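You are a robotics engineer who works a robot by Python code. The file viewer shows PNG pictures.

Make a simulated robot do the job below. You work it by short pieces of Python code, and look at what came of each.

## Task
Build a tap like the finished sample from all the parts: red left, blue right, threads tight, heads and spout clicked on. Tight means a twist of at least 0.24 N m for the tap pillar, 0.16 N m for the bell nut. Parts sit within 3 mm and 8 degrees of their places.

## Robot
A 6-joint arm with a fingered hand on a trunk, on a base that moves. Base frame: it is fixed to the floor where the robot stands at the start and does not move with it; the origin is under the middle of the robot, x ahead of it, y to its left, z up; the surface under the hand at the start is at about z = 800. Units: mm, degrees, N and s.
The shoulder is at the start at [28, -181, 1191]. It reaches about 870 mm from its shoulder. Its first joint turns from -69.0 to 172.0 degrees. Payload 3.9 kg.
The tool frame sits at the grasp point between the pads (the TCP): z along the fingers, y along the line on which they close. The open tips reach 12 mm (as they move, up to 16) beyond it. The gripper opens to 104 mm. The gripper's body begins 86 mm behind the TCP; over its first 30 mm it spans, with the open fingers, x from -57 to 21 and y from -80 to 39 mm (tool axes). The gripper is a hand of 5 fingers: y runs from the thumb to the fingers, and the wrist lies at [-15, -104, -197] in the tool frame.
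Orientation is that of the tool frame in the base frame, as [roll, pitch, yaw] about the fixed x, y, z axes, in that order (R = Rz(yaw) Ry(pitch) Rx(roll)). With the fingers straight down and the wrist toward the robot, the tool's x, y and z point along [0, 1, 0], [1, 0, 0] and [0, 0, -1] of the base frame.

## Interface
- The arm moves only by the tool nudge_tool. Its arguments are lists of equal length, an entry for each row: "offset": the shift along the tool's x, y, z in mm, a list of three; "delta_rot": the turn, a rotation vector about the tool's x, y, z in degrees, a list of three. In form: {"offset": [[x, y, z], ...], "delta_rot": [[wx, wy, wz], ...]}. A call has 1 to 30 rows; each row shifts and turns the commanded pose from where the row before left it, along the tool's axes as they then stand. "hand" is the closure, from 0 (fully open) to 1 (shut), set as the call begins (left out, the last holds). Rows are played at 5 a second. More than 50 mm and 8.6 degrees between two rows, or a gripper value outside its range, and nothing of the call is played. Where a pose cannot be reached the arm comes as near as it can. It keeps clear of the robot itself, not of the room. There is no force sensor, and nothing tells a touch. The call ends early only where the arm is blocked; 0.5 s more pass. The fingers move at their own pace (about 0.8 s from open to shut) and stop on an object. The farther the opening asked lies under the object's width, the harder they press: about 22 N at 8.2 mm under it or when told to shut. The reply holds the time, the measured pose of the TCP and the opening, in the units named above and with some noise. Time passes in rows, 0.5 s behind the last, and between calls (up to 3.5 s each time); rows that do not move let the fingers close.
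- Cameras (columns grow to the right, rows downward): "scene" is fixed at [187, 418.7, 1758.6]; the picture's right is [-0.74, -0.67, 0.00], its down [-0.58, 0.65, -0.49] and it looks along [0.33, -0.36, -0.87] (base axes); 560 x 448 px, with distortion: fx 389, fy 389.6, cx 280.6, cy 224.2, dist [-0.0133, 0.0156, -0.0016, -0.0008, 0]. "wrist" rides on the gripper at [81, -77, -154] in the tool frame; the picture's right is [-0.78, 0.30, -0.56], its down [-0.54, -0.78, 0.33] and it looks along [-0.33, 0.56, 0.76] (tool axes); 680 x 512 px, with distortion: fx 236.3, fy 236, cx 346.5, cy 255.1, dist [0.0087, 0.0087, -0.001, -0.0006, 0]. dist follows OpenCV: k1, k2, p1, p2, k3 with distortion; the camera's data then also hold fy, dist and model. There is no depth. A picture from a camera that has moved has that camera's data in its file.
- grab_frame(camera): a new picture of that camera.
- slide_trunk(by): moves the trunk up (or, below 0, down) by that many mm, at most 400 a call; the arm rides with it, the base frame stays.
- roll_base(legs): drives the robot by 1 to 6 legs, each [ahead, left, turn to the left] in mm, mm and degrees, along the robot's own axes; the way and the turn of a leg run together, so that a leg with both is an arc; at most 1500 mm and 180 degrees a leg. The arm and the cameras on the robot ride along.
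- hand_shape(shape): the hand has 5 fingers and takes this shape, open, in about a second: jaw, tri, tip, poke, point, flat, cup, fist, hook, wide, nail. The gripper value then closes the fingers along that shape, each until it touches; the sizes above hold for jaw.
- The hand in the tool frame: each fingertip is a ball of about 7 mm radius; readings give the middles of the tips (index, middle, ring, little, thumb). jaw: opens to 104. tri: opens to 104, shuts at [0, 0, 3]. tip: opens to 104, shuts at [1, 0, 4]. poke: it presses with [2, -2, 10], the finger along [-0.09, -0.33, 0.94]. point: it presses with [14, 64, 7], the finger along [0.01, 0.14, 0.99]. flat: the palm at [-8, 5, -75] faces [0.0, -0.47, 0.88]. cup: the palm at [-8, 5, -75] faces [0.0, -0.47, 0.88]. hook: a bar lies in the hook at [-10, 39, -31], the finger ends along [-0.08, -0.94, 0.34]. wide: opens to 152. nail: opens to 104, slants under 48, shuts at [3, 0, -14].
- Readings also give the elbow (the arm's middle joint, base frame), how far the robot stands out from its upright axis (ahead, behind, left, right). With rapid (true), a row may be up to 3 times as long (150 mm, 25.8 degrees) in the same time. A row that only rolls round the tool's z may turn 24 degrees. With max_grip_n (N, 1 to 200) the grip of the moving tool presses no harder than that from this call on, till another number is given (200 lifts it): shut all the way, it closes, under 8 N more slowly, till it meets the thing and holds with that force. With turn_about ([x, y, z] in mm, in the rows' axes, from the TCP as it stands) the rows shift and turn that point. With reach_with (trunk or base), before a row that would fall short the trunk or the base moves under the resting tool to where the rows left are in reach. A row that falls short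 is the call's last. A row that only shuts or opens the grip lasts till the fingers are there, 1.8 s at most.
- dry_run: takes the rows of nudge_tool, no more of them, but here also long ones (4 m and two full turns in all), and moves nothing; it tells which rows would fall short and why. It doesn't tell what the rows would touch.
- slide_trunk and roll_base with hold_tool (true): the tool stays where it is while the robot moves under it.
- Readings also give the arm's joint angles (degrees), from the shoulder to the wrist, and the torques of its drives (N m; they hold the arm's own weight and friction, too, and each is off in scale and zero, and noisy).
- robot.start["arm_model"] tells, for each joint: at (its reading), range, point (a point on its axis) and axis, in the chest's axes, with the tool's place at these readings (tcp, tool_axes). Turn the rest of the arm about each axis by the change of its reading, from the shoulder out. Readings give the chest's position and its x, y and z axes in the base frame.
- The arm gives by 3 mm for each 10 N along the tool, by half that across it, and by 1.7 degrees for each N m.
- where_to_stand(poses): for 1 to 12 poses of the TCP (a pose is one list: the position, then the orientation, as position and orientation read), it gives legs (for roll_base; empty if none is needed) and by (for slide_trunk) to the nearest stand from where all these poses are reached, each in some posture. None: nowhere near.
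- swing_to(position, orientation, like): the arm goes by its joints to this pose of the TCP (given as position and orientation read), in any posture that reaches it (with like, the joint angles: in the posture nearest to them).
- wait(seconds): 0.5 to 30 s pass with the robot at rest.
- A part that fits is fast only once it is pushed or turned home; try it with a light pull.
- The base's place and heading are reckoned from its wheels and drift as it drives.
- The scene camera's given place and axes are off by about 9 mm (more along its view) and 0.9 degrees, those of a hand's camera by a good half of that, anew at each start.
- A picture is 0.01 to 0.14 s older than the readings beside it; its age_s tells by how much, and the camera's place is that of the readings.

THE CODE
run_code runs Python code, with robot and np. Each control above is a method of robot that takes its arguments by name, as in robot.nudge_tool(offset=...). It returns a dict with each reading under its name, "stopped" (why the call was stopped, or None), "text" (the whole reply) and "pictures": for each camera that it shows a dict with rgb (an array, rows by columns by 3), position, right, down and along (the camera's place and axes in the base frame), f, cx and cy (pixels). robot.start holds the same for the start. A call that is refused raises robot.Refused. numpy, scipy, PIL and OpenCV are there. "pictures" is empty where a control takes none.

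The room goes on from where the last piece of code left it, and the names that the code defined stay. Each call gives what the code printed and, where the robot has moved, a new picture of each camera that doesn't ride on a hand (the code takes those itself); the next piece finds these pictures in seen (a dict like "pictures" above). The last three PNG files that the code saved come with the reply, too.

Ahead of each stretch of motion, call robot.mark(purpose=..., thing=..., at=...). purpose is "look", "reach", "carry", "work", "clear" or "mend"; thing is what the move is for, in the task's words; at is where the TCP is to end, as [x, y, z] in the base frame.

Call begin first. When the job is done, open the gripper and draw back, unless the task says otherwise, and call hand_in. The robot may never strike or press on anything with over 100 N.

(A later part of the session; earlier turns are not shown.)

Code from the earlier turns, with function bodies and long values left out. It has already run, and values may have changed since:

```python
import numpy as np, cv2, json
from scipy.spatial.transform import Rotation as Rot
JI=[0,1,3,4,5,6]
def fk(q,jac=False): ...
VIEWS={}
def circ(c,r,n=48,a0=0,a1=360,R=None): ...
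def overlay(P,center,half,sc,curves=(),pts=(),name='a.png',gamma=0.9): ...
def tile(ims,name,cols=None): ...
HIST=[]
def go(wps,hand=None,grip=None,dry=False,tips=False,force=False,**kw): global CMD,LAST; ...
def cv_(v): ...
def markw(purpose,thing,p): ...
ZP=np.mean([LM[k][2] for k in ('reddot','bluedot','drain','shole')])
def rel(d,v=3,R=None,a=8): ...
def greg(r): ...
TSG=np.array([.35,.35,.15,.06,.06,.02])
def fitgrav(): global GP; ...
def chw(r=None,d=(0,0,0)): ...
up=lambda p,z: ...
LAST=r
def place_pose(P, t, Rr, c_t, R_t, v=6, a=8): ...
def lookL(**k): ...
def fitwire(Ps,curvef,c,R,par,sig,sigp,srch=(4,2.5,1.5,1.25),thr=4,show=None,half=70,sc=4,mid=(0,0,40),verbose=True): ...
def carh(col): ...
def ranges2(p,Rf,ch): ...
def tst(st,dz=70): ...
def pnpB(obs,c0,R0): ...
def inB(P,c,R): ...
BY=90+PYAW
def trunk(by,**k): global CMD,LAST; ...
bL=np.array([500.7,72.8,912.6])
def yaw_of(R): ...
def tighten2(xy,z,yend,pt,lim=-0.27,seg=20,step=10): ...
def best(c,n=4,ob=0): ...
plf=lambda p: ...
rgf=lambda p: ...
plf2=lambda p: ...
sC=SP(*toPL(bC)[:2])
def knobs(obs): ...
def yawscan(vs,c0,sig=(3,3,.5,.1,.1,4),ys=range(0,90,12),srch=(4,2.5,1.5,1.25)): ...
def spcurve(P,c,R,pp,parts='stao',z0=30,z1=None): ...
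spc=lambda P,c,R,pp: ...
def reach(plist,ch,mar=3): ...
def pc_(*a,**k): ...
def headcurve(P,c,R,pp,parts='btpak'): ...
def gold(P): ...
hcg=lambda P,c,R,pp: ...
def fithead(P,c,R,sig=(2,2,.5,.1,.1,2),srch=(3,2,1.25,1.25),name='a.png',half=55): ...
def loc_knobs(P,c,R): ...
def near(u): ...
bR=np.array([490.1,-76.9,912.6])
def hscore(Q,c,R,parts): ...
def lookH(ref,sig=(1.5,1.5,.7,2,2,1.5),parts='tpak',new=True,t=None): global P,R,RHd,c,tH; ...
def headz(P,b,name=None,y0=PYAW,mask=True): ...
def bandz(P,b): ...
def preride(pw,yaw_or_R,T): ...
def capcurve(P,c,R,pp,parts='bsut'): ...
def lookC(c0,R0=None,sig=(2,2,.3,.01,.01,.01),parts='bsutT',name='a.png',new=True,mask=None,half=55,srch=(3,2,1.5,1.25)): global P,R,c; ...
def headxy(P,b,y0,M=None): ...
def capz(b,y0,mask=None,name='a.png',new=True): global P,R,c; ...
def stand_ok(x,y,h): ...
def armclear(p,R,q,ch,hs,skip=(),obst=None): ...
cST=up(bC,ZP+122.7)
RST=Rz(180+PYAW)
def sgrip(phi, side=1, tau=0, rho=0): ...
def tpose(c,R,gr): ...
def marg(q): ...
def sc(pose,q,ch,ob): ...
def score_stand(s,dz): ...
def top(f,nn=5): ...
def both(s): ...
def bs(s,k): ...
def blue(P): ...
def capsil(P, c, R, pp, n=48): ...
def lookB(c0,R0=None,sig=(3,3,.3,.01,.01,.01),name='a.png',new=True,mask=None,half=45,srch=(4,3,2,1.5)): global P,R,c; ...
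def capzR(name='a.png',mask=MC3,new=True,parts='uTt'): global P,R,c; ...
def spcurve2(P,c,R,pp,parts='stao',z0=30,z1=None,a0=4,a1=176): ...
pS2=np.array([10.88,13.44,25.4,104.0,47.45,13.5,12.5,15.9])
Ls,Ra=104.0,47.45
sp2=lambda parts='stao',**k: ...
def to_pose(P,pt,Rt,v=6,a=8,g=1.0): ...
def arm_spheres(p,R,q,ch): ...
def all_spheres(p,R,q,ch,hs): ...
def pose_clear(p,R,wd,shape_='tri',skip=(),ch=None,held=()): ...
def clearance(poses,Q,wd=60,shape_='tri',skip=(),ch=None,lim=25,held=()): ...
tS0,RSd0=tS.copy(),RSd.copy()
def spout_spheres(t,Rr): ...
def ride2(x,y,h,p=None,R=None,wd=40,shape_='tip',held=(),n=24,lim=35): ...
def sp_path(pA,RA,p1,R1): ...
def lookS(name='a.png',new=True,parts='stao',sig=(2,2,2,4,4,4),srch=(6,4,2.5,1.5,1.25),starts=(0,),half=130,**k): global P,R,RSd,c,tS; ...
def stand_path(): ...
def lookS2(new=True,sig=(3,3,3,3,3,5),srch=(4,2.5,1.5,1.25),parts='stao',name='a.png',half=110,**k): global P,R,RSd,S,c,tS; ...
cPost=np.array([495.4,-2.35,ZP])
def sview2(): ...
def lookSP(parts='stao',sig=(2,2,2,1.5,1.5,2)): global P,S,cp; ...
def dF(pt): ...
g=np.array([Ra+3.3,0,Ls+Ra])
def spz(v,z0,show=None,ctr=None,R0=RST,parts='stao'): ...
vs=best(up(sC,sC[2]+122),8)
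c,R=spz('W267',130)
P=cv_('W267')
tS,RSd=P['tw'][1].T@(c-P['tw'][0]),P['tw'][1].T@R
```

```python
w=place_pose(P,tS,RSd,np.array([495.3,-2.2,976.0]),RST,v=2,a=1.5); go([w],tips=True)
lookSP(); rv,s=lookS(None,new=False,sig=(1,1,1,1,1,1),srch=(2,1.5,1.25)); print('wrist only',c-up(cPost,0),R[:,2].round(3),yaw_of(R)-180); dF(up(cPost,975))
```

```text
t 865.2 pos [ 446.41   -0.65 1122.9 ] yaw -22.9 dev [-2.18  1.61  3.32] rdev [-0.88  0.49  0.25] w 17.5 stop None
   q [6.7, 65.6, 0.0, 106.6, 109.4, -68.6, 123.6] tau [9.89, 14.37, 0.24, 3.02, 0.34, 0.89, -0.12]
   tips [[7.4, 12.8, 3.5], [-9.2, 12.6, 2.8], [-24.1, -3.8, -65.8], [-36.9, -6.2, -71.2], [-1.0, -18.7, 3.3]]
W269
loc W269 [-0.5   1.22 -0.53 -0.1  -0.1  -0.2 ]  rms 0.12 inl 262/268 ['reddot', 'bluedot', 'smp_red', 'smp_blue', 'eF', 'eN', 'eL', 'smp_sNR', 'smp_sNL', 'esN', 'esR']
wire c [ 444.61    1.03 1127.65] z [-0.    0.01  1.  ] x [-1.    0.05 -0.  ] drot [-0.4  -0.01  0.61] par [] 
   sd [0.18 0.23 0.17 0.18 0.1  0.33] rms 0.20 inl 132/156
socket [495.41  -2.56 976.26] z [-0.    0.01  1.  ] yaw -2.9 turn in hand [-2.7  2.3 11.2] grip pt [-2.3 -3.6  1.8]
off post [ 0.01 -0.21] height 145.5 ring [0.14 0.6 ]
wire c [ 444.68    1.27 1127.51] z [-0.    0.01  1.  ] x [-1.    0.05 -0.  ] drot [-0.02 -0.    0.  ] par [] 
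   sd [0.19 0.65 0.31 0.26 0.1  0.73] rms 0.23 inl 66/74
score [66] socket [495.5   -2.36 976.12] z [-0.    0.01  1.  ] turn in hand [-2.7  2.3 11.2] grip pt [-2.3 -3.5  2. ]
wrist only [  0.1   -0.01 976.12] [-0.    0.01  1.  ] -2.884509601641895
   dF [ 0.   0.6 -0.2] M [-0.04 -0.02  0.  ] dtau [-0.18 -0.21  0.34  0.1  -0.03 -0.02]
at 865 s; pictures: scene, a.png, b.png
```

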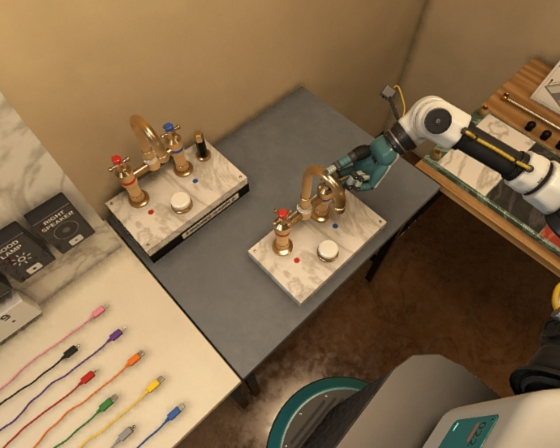

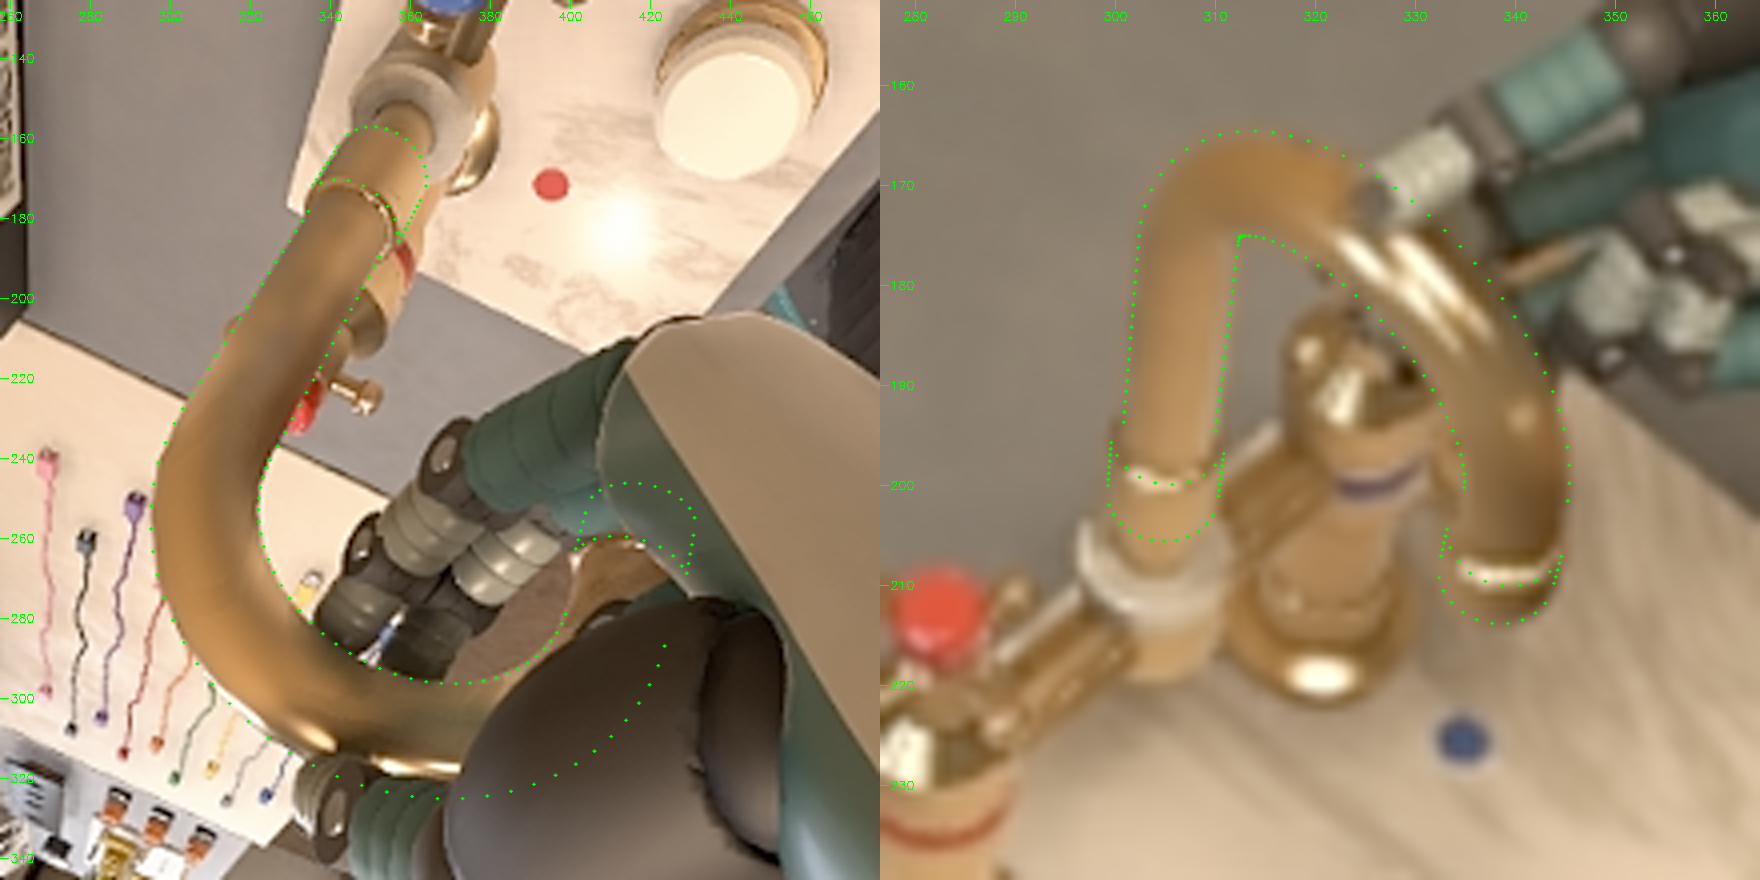

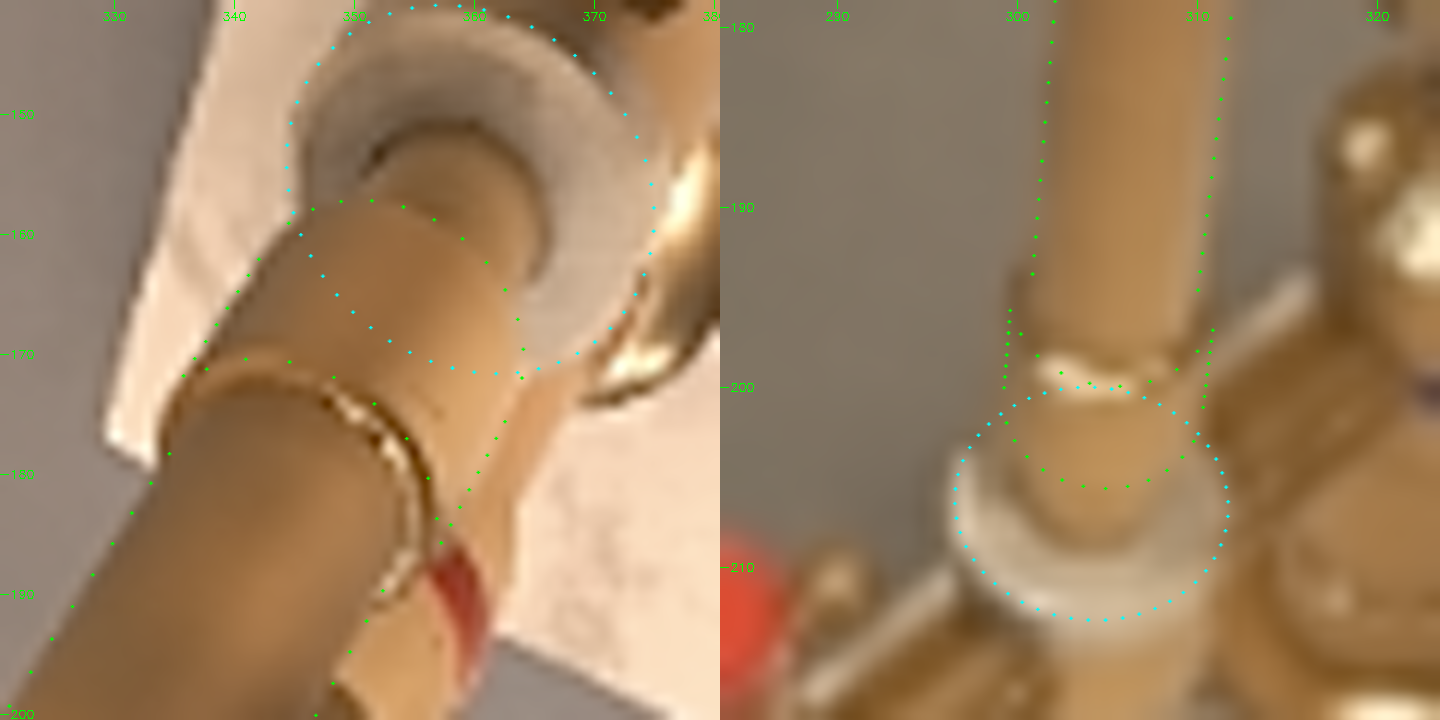

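```python
markw('work','spout',cST-RST@RSd.T@tS)
go([rel([0.6,0.3,-22],4),rel([5,0,-36],2.8),(None,1)],tips=True); dF(up(cPost,960))
P=lookL(); v=[v for v in VIEWS if v[0]=='W'][-1]; c,R=spz(v,123,'a.png')
```

```text
t 868.0 pos [ 446.66   -2.06 1093.5 ] yaw -23.1 dev [-6.94  0.2   9.92] rdev [-0.26 -0.1   0.09] w 17.0 stop None
   q [6.7, 60.0, 0.0, 103.5, 105.4, -70.2, 120.7] tau [2.71, 9.48, 0.3, 0.07, -2.0, -0.75, 0.24]
   tips [[7.2, 7.4, 1.0], [-8.7, 6.8, 0.4], [-24.1, -3.8, -65.8], [-36.9, -6.2, -71.2], [-2.1, -25.0, 2.8]]
   dF [  6.5   2.3 -21.5] M [-0.31 -0.11  0.01] dtau [-7.58 -4.71 -3.28 -2.29 -1.64  0.34]
W270
loc W270 [-0.95  0.81  0.09  0.03 -0.09 -0.12]  rms 0.15 inl 264/275 ['reddot', 'bluedot', 'smp_red', 'smp_blue', 'eF', 'eN', 'eL', 'smp_sNR', 'smp_sNL', 'esN', 'esR']
W270 z 123.07 [-0.08 -0.01] axis [-0.    0.01  1.  ] yaw -4.0 grip pt [-4.3 -9.8  3.8]
at 868 s; pictures: scene, a.png
```

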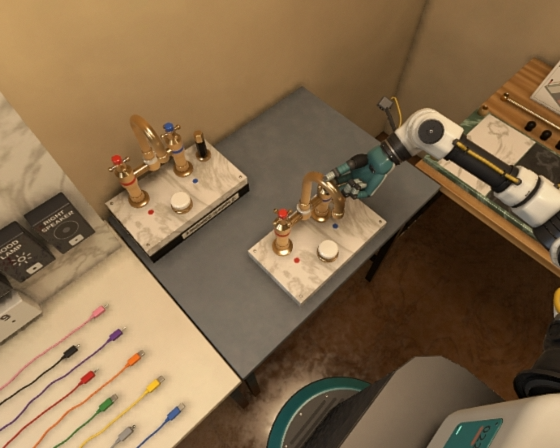

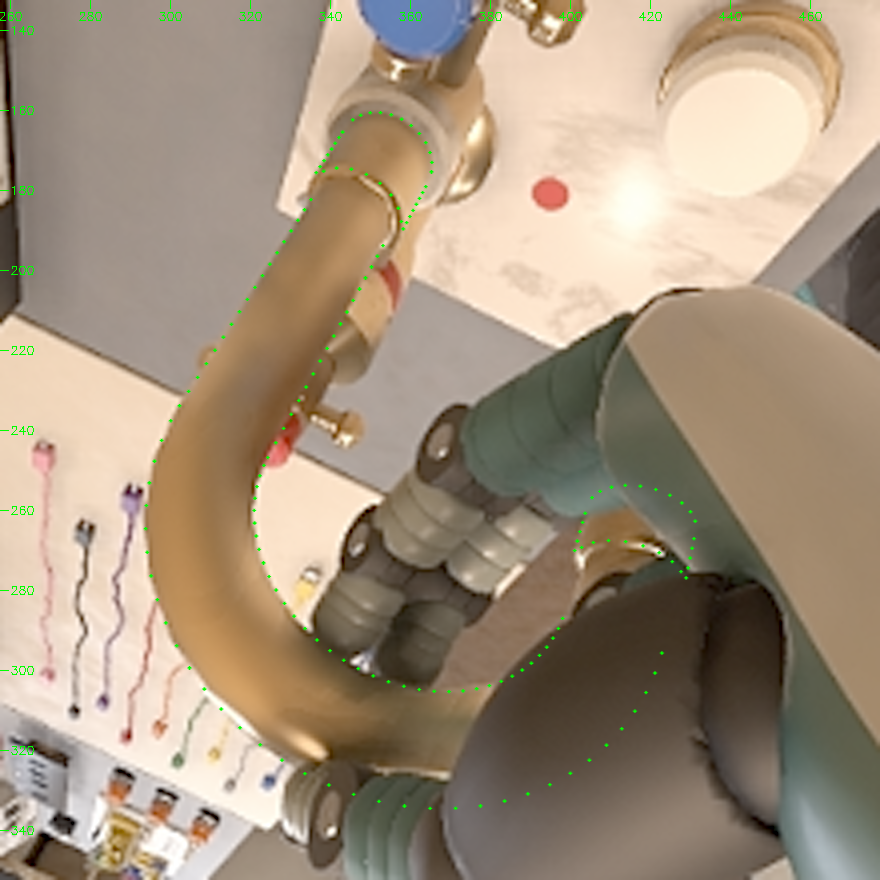

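```python
go([rel([1.8,-0.5,-6.5],2.2),(None,1)],tips=True); dF(up(cPost,960))
P=lookL(); v=[v for v in VIEWS if v[0]=='W'][-1]; c,R=spz(v,123,'a.png')
```

```text
t 869.3 pos [ 449.6    -3.57 1089.9 ] yaw -23.1 dev [-5.8  -0.82 12.82] rdev [-0.18 -0.68  0.11] w 16.3 stop None
   q [7.4, 58.5, 0.0, 102.3, 104.4, -71.2, 119.9] tau [-0.63, 8.08, 0.3, -1.15, -2.76, -1.37, 0.33]
   tips [[7.1, 4.4, -0.5], [-9.0, 2.4, -1.6], [-24.1, -3.8, -65.8], [-36.9, -6.2, -71.2], [-3.9, -29.8, 2.8]]
   dF [  8.4   3.4 -29.4] M [-0.41 -0.21  0.01] dtau [-11.06  -5.99  -4.66  -3.07  -2.26   0.43]
W271
loc W271 [-0.61  1.15 -0.67 -0.03 -0.11 -0.13]  rms 0.14 inl 255/262 ['reddot', 'bluedot', 'smp_red', 'smp_blue', 'eF', 'eN', 'eL', 'smp_sNR', 'smp_sNL', 'esN', 'esR']
W271 z 123.14 [-0.12 -0.13] axis [0.   0.01 1.  ] yaw -4.5 grip pt [ -6.  -14.    3.8]
at 869 s; pictures: scene, a.png
```

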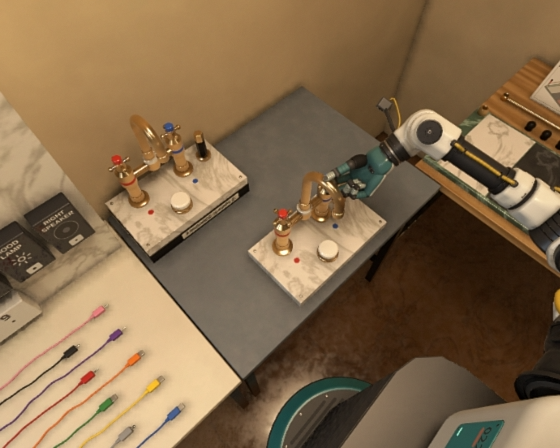

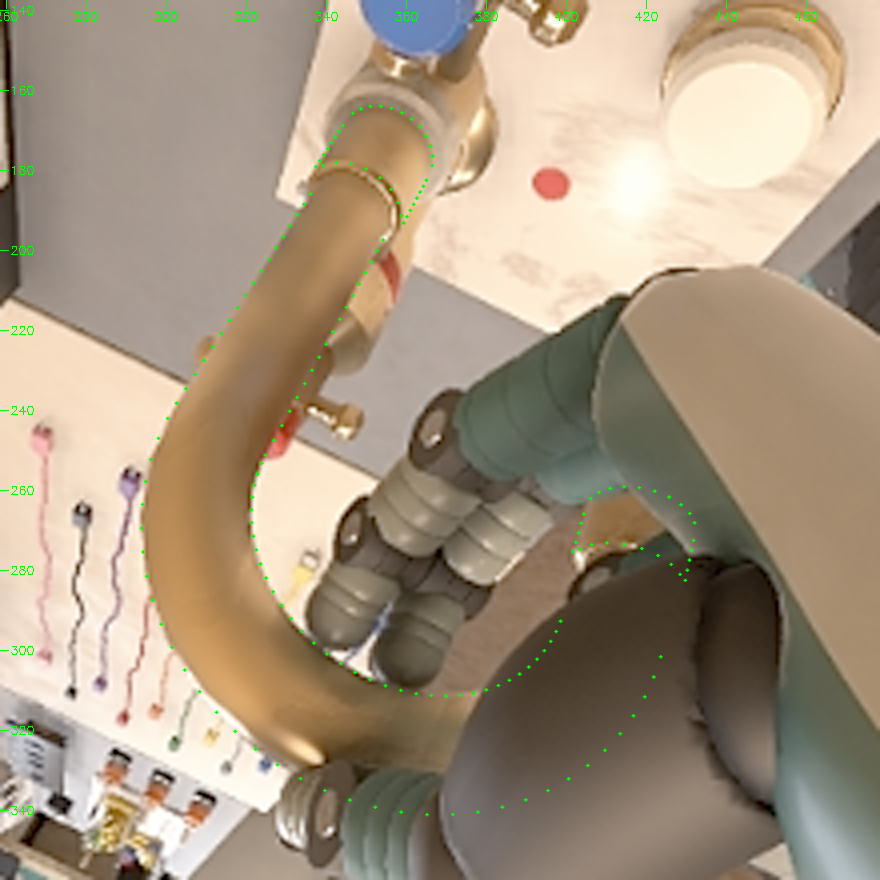

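```python
go([rel([-6,0.3,22.5],4),(None,1)],tips=True); dF(up(cPost,960))
P=lookL(); v=[v for v in VIEWS if v[0]=='W'][-1]; c,R=spz(v,123,'a.png'); spz(v,127); bandz(P,bR); bandz(P,bL)
overlay(P,c+R@[0,0,5],30,12,[c+spcurve2(P,c,R,pS2,'st')[0]@R.T,circ(up(cPost,ZP+120.4),18.86,50)],name='b.png',gamma=.8);
```

```text
t 870.8 pos [ 447.16   -4.68 1099.9 ] yaw -23.4 dev [-2.24 -2.22  0.32] rdev [-1.2   0.74 -0.26] w 16.0 stop None
   q [5.6, 63.1, 0.0, 105.4, 106.7, -68.7, 122.3] tau [13.03, 13.05, 0.3, 5.43, 1.44, 1.37, -0.15]
   tips [[7.0, 10.1, 2.8], [-10.1, 12.4, 1.5], [-24.1, -3.8, -65.8], [-36.9, -6.2, -71.2], [-3.2, -18.5, 3.5]]
   dF [-0.7  2.6  5.3] M [-0.02  0.18 -0.01] dtau [ 2.99 -1.39  2.41  1.19  0.47 -0.05]
W272
loc W272 [-0.45  0.85 -1.59 -0.01 -0.21 -0.15]  rms 0.15 inl 276/283 ['reddot', 'bluedot', 'smp_red', 'smp_blue', 'eF', 'eN', 'eL', 'smp_sNR', 'smp_sNL', 'esN', 'esR']
W272 z 123.54 [-0.07 -0.07] axis [0.   0.01 1.  ] yaw -1.6 grip pt [-4.6 -4.7  3.7]
W272 z 123.54 [-0.04 -0.03] axis [0.   0.01 1.  ] yaw -1.9 grip pt [-4.6 -4.7  3.9]
nut z 111.54 [-0.33  0.23]
nut z 111.53 [ 0.2  -0.02]
at 871 s; pictures: scene, a.png, b.png
```

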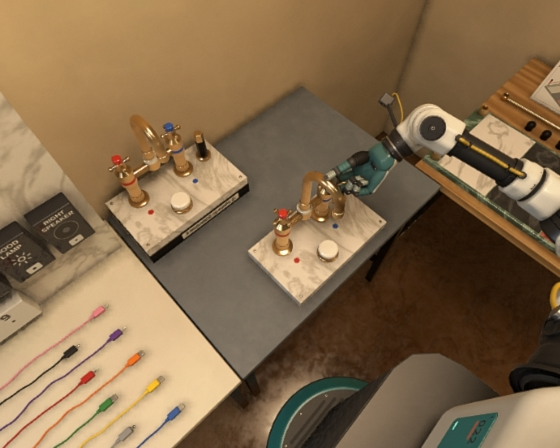

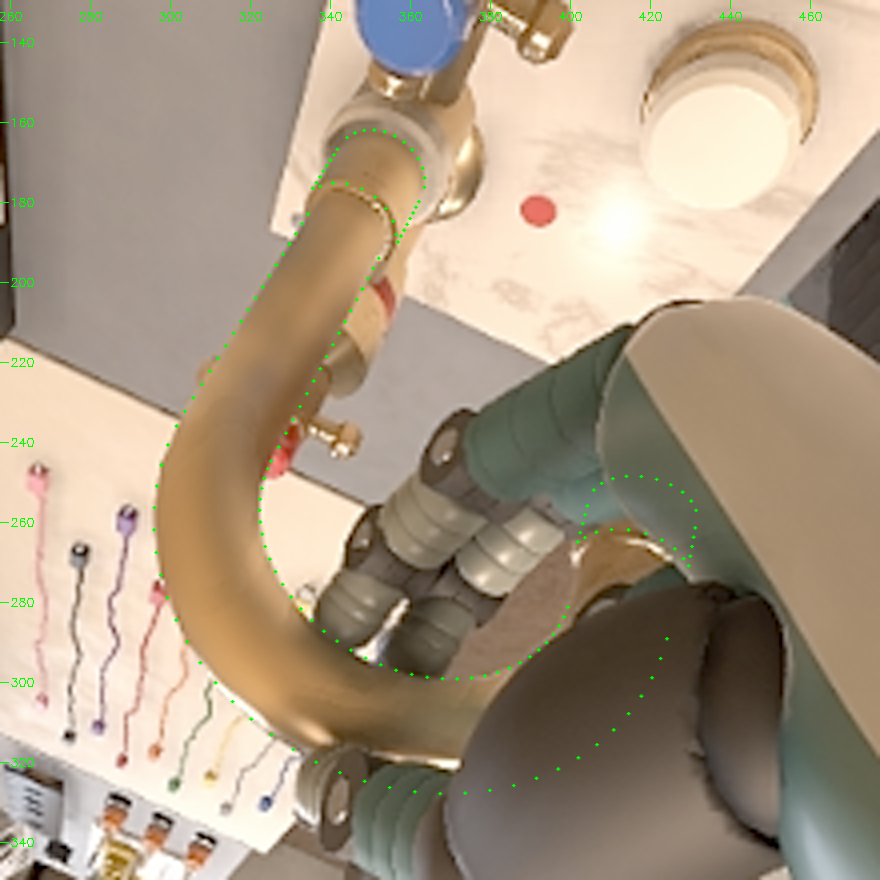

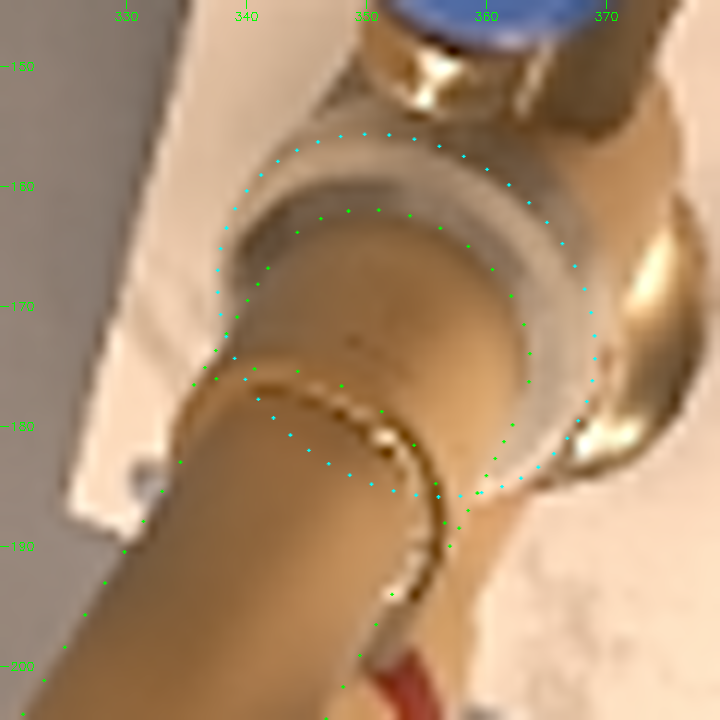

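```python
go([rel([-3,-2.5,1],2.2),rel([-3,2.5,1],2.6),rel([0,0,1],2.2)],tips=True); dF(up(cPost,960))
P=lookL(); v=[v for v in VIEWS if v[0]=='W'][-1]; c,R=spz(v,124); bandz(P,bR); bandz(P,bL)
tS,RSd=P['tw'][1].T@(c-P['tw'][0]),P['tw'][1].T@R; S=sview2(); lookS2(new=False,sig=(1,1,1,1,1,3),srch=(3,2,1.5,1.25)); print(c[2]-ZP)
```

```text
t 872.3 pos [ 446.68   -3.96 1106.1 ] yaw -23.2 dev [-2.71 -1.5   5.52] rdev [-0.84  0.58 -0.05] w 15.6 stop None
   q [5.5, 63.9, 0.0, 105.8, 107.8, -68.2, 122.4] tau [10.79, 13.33, 0.37, 2.99, 0.31, 0.93, -0.16]
   tips [[7.7, 10.9, 3.7], [-8.5, 10.6, 0.9], [-24.1, -3.8, -65.8], [-36.9, -6.2, -71.2], [-2.5, -19.6, 3.1]]
   dF [ 0.8  0.8 -0.8] M [-0.04 -0.02  0.  ] dtau [ 0.78 -1.17  0.07  0.06  0.03 -0.06]
W273
loc W273 [ 0.38  0.72 -1.54  0.05 -0.03 -0.21]  rms 0.15 inl 269/277 ['reddot', 'bluedot', 'smp_red', 'smp_blue', 'eF', 'eN', 'eL', 'smp_sNR', 'smp_sNL', 'esN', 'esR']
W273 z 126.86 [ 0.15 -0.03] axis [-0.    0.01  1.  ] yaw -3.7 grip pt [-4.  -1.5  4.8]
nut z 111.79 [-0.09  0.1 ]
nut z 111.91 [ 0.18 -0.02]
wire c [ 443.81    1.95 1111.59] z [-0.01 -0.    1.  ] x [-1.    0.08 -0.01] drot [ 1.02 -0.45 -0.63] par [] 
   sd [0.19 0.26 0.2  0.19 0.11 0.3 ] rms 0.36 inl 126/148
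socket [496.05  -1.45 960.69] z [-0.01 -0.    1.  ] yaw -4.4 turn in hand [-3.4  2.8 10.2] grip pt [-3.9 -4.3  3.5]
129.90757812233323
at 872 s; pictures: scene, a.png
```

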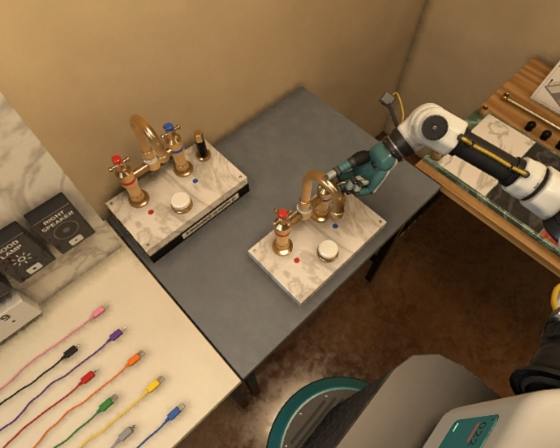

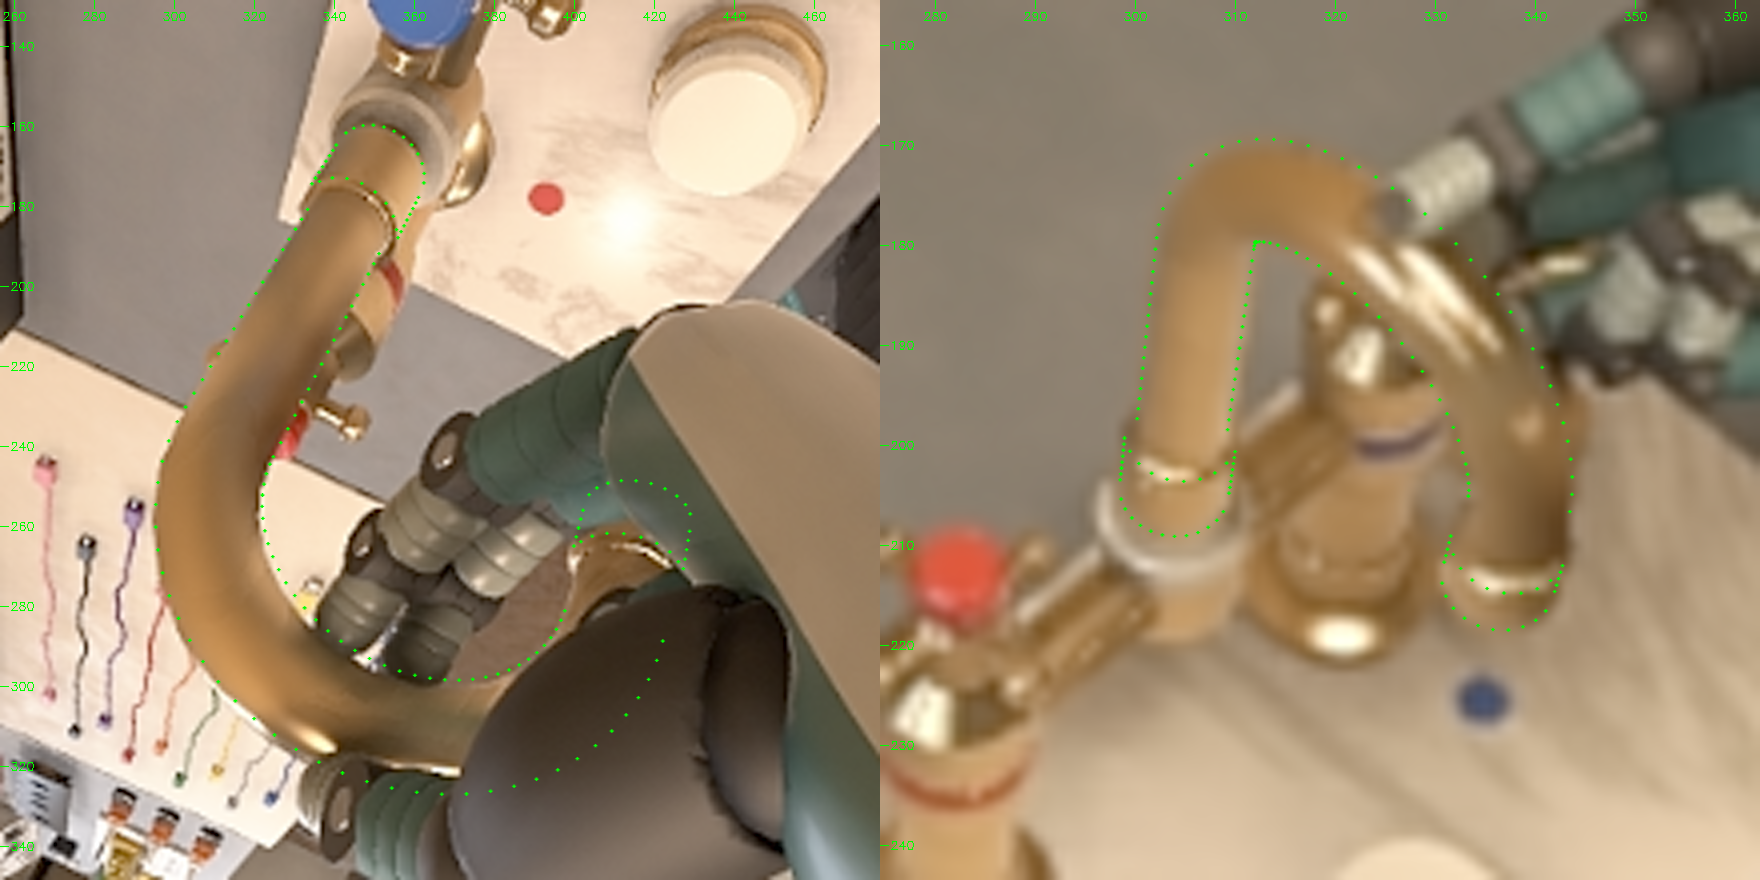

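```python
def Fg(r,ref,mm=(.04,.06,.04)):
    q=np.array(r['joint angles'])[JI]; _,_,J,pts=fk(q,True); ch=chw(r); ax=(J[3:]/200).T@ch[1].T; pts=np.array(pts)@ch[1].T+ch[0]
    pt=np.array([444.6,1.2,1105.]); A=np.c_[np.cross(ax,(pt-pts)/1000),ax]; d=np.array(r['joint torques'])[JI]-greg(r)@GP-ref; sg=TSG*1.5
    M_=np.r_[A/sg[:,None],np.diag(1/np.array([30,30,30,*mm]))]; x=np.linalg.lstsq(M_,np.r_[d/sg,np.zeros(6)],rcond=None)[0]; sd=np.sqrt(np.diag(np.linalg.inv(M_.T@M_)))
    Ms=x[3:]+np.cross((pt-up(cPost,963))/1000,x[:3]); return x[:3].round(1),x[3:].round(2),Ms.round(2),((d-A@x)/sg).round(1),sd[:3].round(1)
free=[h[2] for h in HIST if h[2]['time_s'] in (855.3,857.0,862.7,864.1,865.2,872.3)]
ref=np.mean([np.array(r['joint torques'])[JI]-greg(r)@GP for r in free],0); print(ref.round(2),TSG,len(free))
for h in HIST[-11:]: print(h[2]['time_s'],*Fg(h[2],ref),(h[1][0]-h[0][0]).round(1))
np.set_printoptions(precision=4)
for v,z0 in (('W265',123),('W266',123),('W267',130),('W270',123),('W271',123),('W272',123),('W273',130)):
    P=cv_(v); M_=P['mask'].copy(); M_[252:272,398:424]=0; 
    c,R,_=fitwire([P],sp2('sta',a1=100),up(cPost,ZP+z0),RST,[],(.2,.2,3,1,1,2),[],srch=(3,2,1.5,1.25),verbose=False)
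    print(v,'z %.2f'%(c[2]-ZP),'tilt %.2f %.2f'%tuple(np.degrees(R[:2,2])),'yaw %.1f'%(yaw_of(R)-180),'grip',(c+R@g).round(1),'in hand',np.degrees(Rot.from_matrix(RSd0.T@P['tw'][1].T@R).as_rotvec()).round(1),(P['tw'][1].T@(c+R@g-P['tw'][0])).round(1))
np.set_printoptions(precision=2)
```

```text
[ 0.77  0.8   0.39  0.28  0.28 -0.08] [0.35 0.35 0.15 0.06 0.06 0.02] 6
855.3 [-0.1 -0.6  0.4] [ 0. -0. -0.] [0.09 0.   0.03] [-0.8  0.7  0.1  0.1  0.3 -0. ] [0.9 0.9 1.1] [-2.8  0.6  4.4]
857.0 [ 0.2 -0.2 -0.7] [ 0.01  0.04 -0.01] [ 0.03  0.04 -0.  ] [ 0.8 -0.5 -0.2  0.1 -0.3  0.4] [0.9 0.9 1.1] [-3.3 -0.9  6.5]
858.7 [ 1.7 -0.5 -8.9] [-0.01 -0.04  0.01] [ 0.03 -0.25  0.03] [ 0.4 -0.6 -0.1 -0.3  0.  -0.4] [0.9 1.  1.1] [-4.5  0.7  6.2]
860.0 [  4.4   0.5 -20.1] [-0.04 -0.06  0.02] [-0.17 -0.46 -0.02] [ 1.4 -0.9  1.3 -1.6 -0.3 -0.5] [0.9 1.  1. ] [-5.4 -1.8 11.7]
862.7 [-0.5  0.7  0.7] [ 0.  0. -0.] [-0.09 -0.04 -0.03] [-1.   0.8  0.2  0.1  0.3  0. ] [0.9 0.9 1.1] [-2.9 -1.4  2.8]
864.1 [ 0.1 -0.2 -0.4] [ 0.    0.02 -0.  ] [0.03 0.02 0.01] [ 1.3 -1.  -0.2 -0.1 -0.4  0.2] [0.9 0.9 1.1] [-3.4  0.3  3.6]
865.2 [-0.   0.3  0.1] [-0.   -0.01  0.  ] [-0.04 -0.02 -0.01] [-0.9  0.9  0.5 -0.1  0.3 -0.1] [0.9 0.9 1.1] [-2.2  1.6  3.3]
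868.0 [  7.1   3.8 -22.7] [-0.03 -0.01  0.01] [-0.64 -0.15 -0.21] [ 1.7 -0.5  1.4 -1.5 -0.6  0.1] [1.  1.  1.1] [-6.9  0.2  9.9]
869.3 [  8.9   5.3 -30.6] [-0.02  0.    0.  ] [-0.89 -0.29 -0.3 ] [ 1.2 -0.2  1.2 -1.2 -0.5  0.2] [0.9 1.  1. ] [-5.8 -0.8 12.8]
870.8 [0.8 4.4 4.7] [ 0.01  0.05 -0.01] [-0.6   0.41 -0.24] [ 0.8 -0.1  0.2 -0.1 -0.5  0.5] [1.  1.  1.1] [-2.2 -2.2  0.3]
872.3 [0.3 0.2 0.1] [-0.01 -0.05  0.02] [-0.03  0.    0.01] [ 0.6 -1.  -0.5 -0.  -0.1 -0.6] [1.  1.  1.1] [-2.7 -1.5  5.5]
W265 z 122.81 tilt -0.39 1.27 yaw -3.7 grip [ 443.7    4.3 1104.6] in hand [-3.1  1.5  7.9] [-2.3 -3.6  3.3]
W266 z 123.43 tilt -0.39 1.18 yaw -3.9 grip [ 443.8    4.2 1105.2] in hand [-3.1  1.3  7.6] [-2.8 -7.2  3.3]
W267 z 130.06 tilt -0.20 1.80 yaw -2.4 grip [ 443.8    4.6 1112. ] in hand [-2.9  1.6  9.3] [-3.2 -2.3  2.9]
W270 z 123.08 tilt -0.02 1.00 yaw -2.4 grip [ 444.6    2.4 1105.2] in hand [-1.3  1.8 12. ] [-3.9 -9.9  3. ]
W271 z 122.91 tilt 0.01 0.89 yaw -3.8 grip [ 444.7    3.3 1105.1] in hand [-1.4  1.4 10.6] [ -6.  -13.8   4. ]
W272 z 123.12 tilt 0.09 0.64 yaw -2.8 grip [ 444.9    1.9 1105.4] in hand [-2.8  2.3 11.8] [-5.  -4.3  5.1]
W273 z 131.29 tilt -0.50 0.63 yaw -3.8 grip [ 443.7    2.6 1113. ] in hand [-2.6  2.8 10.8] [-4.2 -5.7  4.1]
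at 872 s; pictures: none, as the robot has not moved
```

```python
markw('mend','spout',cST-RST@RSd.T@tS)
c,R=spz('W273',131); P=cv_('W273'); tS,RSd=P['tw'][1].T@(c-P['tw'][0]),P['tw'][1].T@R
go([rel([0.3,-0.3,15.5],5)],tips=True); print(*Fg(LAST,ref))
lookSP(); print('tilt',np.degrees(R[:2,2])); rv,s=lookS(None,new=False,sig=(1,1,1,1,1,1),srch=(2,1.5,1.25)); print('wrist only',c-up(cPost,0),np.degrees(R[:2,2]),yaw_of(R)-180)
```

```text
W273 z 131.40 [0.32 0.02] axis [-0.01  0.01  1.  ] yaw -2.4 grip pt [-3.8 -5.8  3.1]
t 873.5 pos [ 446.74   -2.56 1119.3 ] yaw -23.3 dev [-2.96  0.2   3.22] rdev [-0.75  0.55 -0.14] w 16.2 stop None
   q [6.2, 65.7, 0.0, 106.6, 109.3, -67.9, 123.5] tau [10.48, 13.44, 0.28, 2.51, 0.18, 0.8, -0.09]
   tips [[8.3, 10.0, 2.2], [-7.3, 10.0, 0.8], [-24.1, -3.8, -65.8], [-36.9, -6.2, -71.2], [-2.5, -19.6, 3.1]]
[ 0.4 -0.1 -0.9] [ 0. -0.  0.] [0.01 0.   0.01] [ 0.9 -0.9 -0.4  0.  -0.3 -0.1] [1.  0.9 1.1]
W274
loc W274 [-0.4   0.63 -0.44 -0.02 -0.11 -0.14]  rms 0.13 inl 260/266 ['reddot', 'bluedot', 'smp_red', 'smp_blue', 'eF', 'eN', 'eL', 'smp_sNL', 'esN', 'esR']
wire c [ 443.98    2.04 1127.32] z [-0.03  0.01  1.  ] x [-1.    0.03 -0.03] drot [-0.16 -1.07  0.47] par [] 
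   sd [0.14 0.27 0.13 0.17 0.08 0.28] rms 0.21 inl 135/151
socket [499.13  -1.55 977.46] z [-0.03  0.01  1.  ] yaw -1.9 turn in hand [-2.5  4.  12.6] grip pt [-4.  -5.9  3. ]
off post [3.73 0.8 ] height 146.7 ring [0.1  0.58]
tilt [-1.68  0.73]
wire c [ 444.01    2.14 1127.27] z [-0.03  0.01  1.  ] x [-1.    0.03 -0.03] drot [0.01 0.   0.08] par [] 
   sd [0.16 0.57 0.25 0.25 0.09 0.37] rms 0.14 inl 68/71
score [81] socket [499.16  -1.34 977.41] z [-0.03  0.01  1.  ] turn in hand [-2.5  4.  12.7] grip pt [-4.  -5.9  3.1]
wrist only [  3.76   1.01 977.41] [-1.68  0.71] -1.8004029525186809
at 874 s; pictures: scene, a.png, b.png
```

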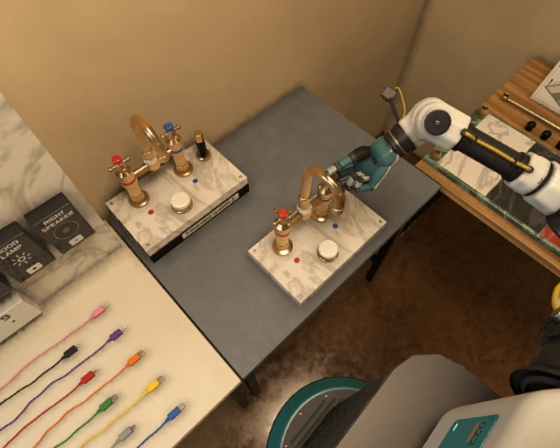

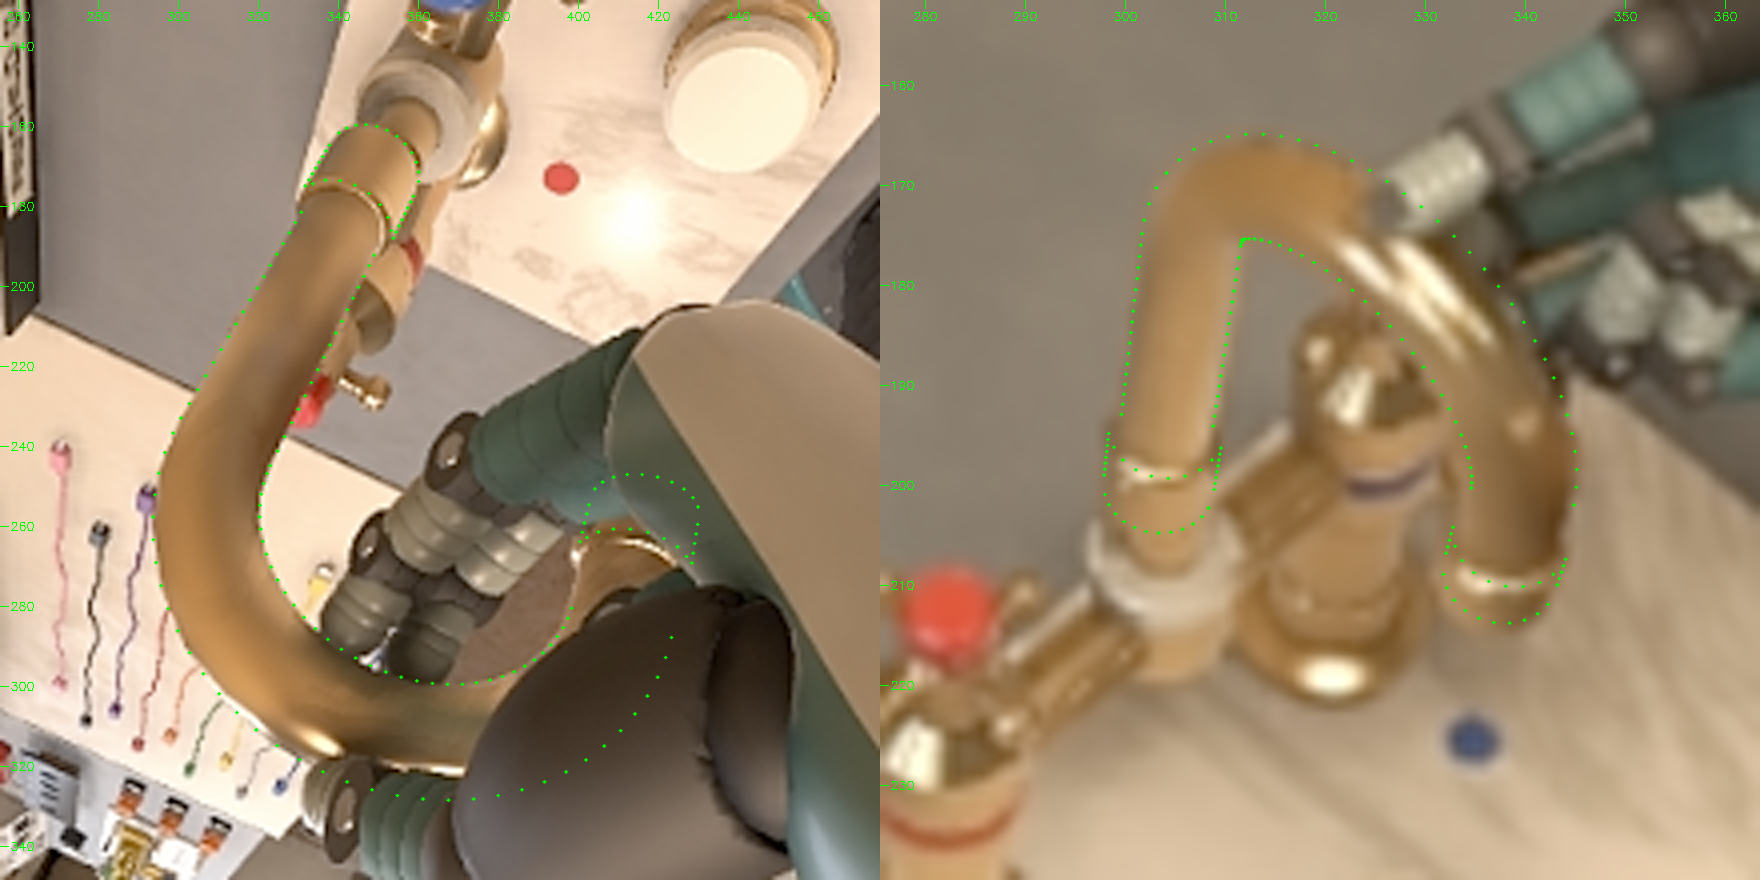

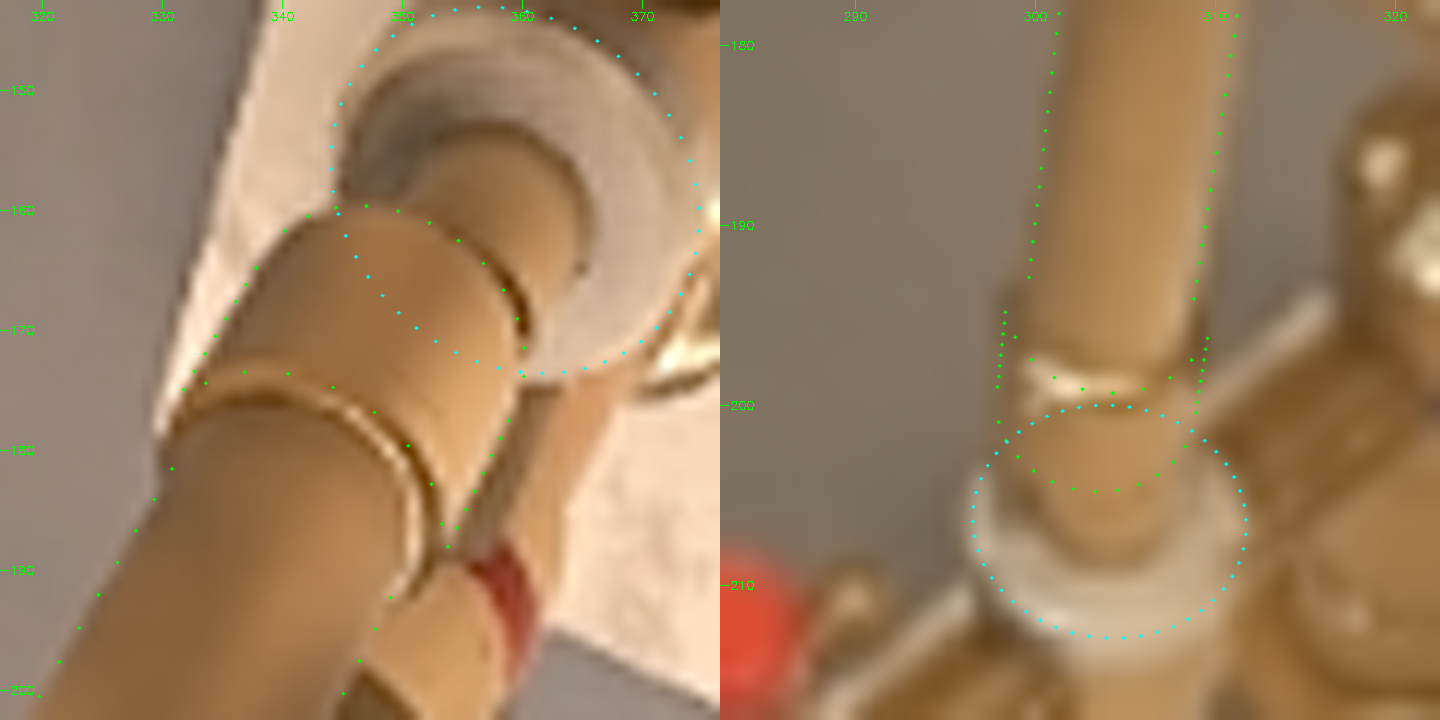

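```python
RST2=Rot.from_euler('x',-0.4,degrees=True).as_matrix()@RST
w=place_pose(P,tS,RSd,np.array([495.4,-2.3,976.0]),RST2,v=2,a=1.5); go([w],tips=True)
lookSP(); print('tilt',np.degrees(R[:2,2])); rv,s=lookS(None,new=False,sig=(1,1,1,1,1,1),srch=(2,1.5,1.25)); print('wrist only',c-up(cPost,0),np.degrees(R[:2,2]),yaw_of(R)-180); print(*Fg(LAST,ref))
```

```text
t 874.2 pos [ 447.03   -2.87 1119.4 ] yaw -24.9 dev [-3.1  -0.03  3.27] rdev [-0.69  0.26  0.25] w 16.2 stop None
   q [5.3, 66.6, 0.0, 107.5, 109.3, -66.4, 126.1] tau [9.69, 14.35, 0.32, 2.93, 0.37, 0.96, -0.05]
   tips [[8.3, 10.0, 2.2], [-7.3, 10.0, 0.8], [-24.1, -3.8, -65.8], [-36.9, -6.2, -71.2], [-2.5, -19.6, 3.1]]
W275
loc W275 [-1.37  0.44 -0.19 -0.02 -0.12 -0.29]  rms 0.14 inl 270/282 ['reddot', 'bluedot', 'smp_red', 'smp_blue', 'eF', 'eN', 'eL', 'smp_sNR', 'smp_sNL', 'esN', 'esR']
wire c [ 444.32    2.55 1127.06] z [-0.01  0.    1.  ] x [-1.    0.07 -0.01] drot [ 0.16 -0.06 -0.73] par [] 
   sd [0.15 0.23 0.13 0.18 0.09 0.31] rms 0.26 inl 137/153
socket [496.21  -1.92 976.07] z [-0.01  0.    1.  ] yaw -4.3 turn in hand [-2.7  4.  11.9] grip pt [-4.1 -5.7  3.5]
off post [0.81 0.43] height 145.3 ring [0.04 0.57]
tilt [-0.49  0.26]
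wire c [ 444.29    2.51 1127.09] z [-0.01  0.01  1.  ] x [-1.    0.07 -0.01] drot [-0.17  0.01  0.46] par [] 
   sd [0.19 0.69 0.28 0.25 0.1  0.52] rms 0.24 inl 71/77
score [80] socket [496.19  -1.99 976.1 ] z [-0.01  0.01  1.  ] turn in hand [-2.5  4.  12.4] grip pt [-4.1 -5.7  3.5]
wrist only [  0.79   0.36 976.1 ] [-0.48  0.42] -3.8190472043184798
[ 0.7  0.8 -0.3] [ 0.01  0.03 -0.01] [-0.1   0.11 -0.06] [-1.   1.1  0.3  0.2  0.3  0.4] [1.  0.9 1.2]
at 874 s; pictures: scene, a.png, b.png
```

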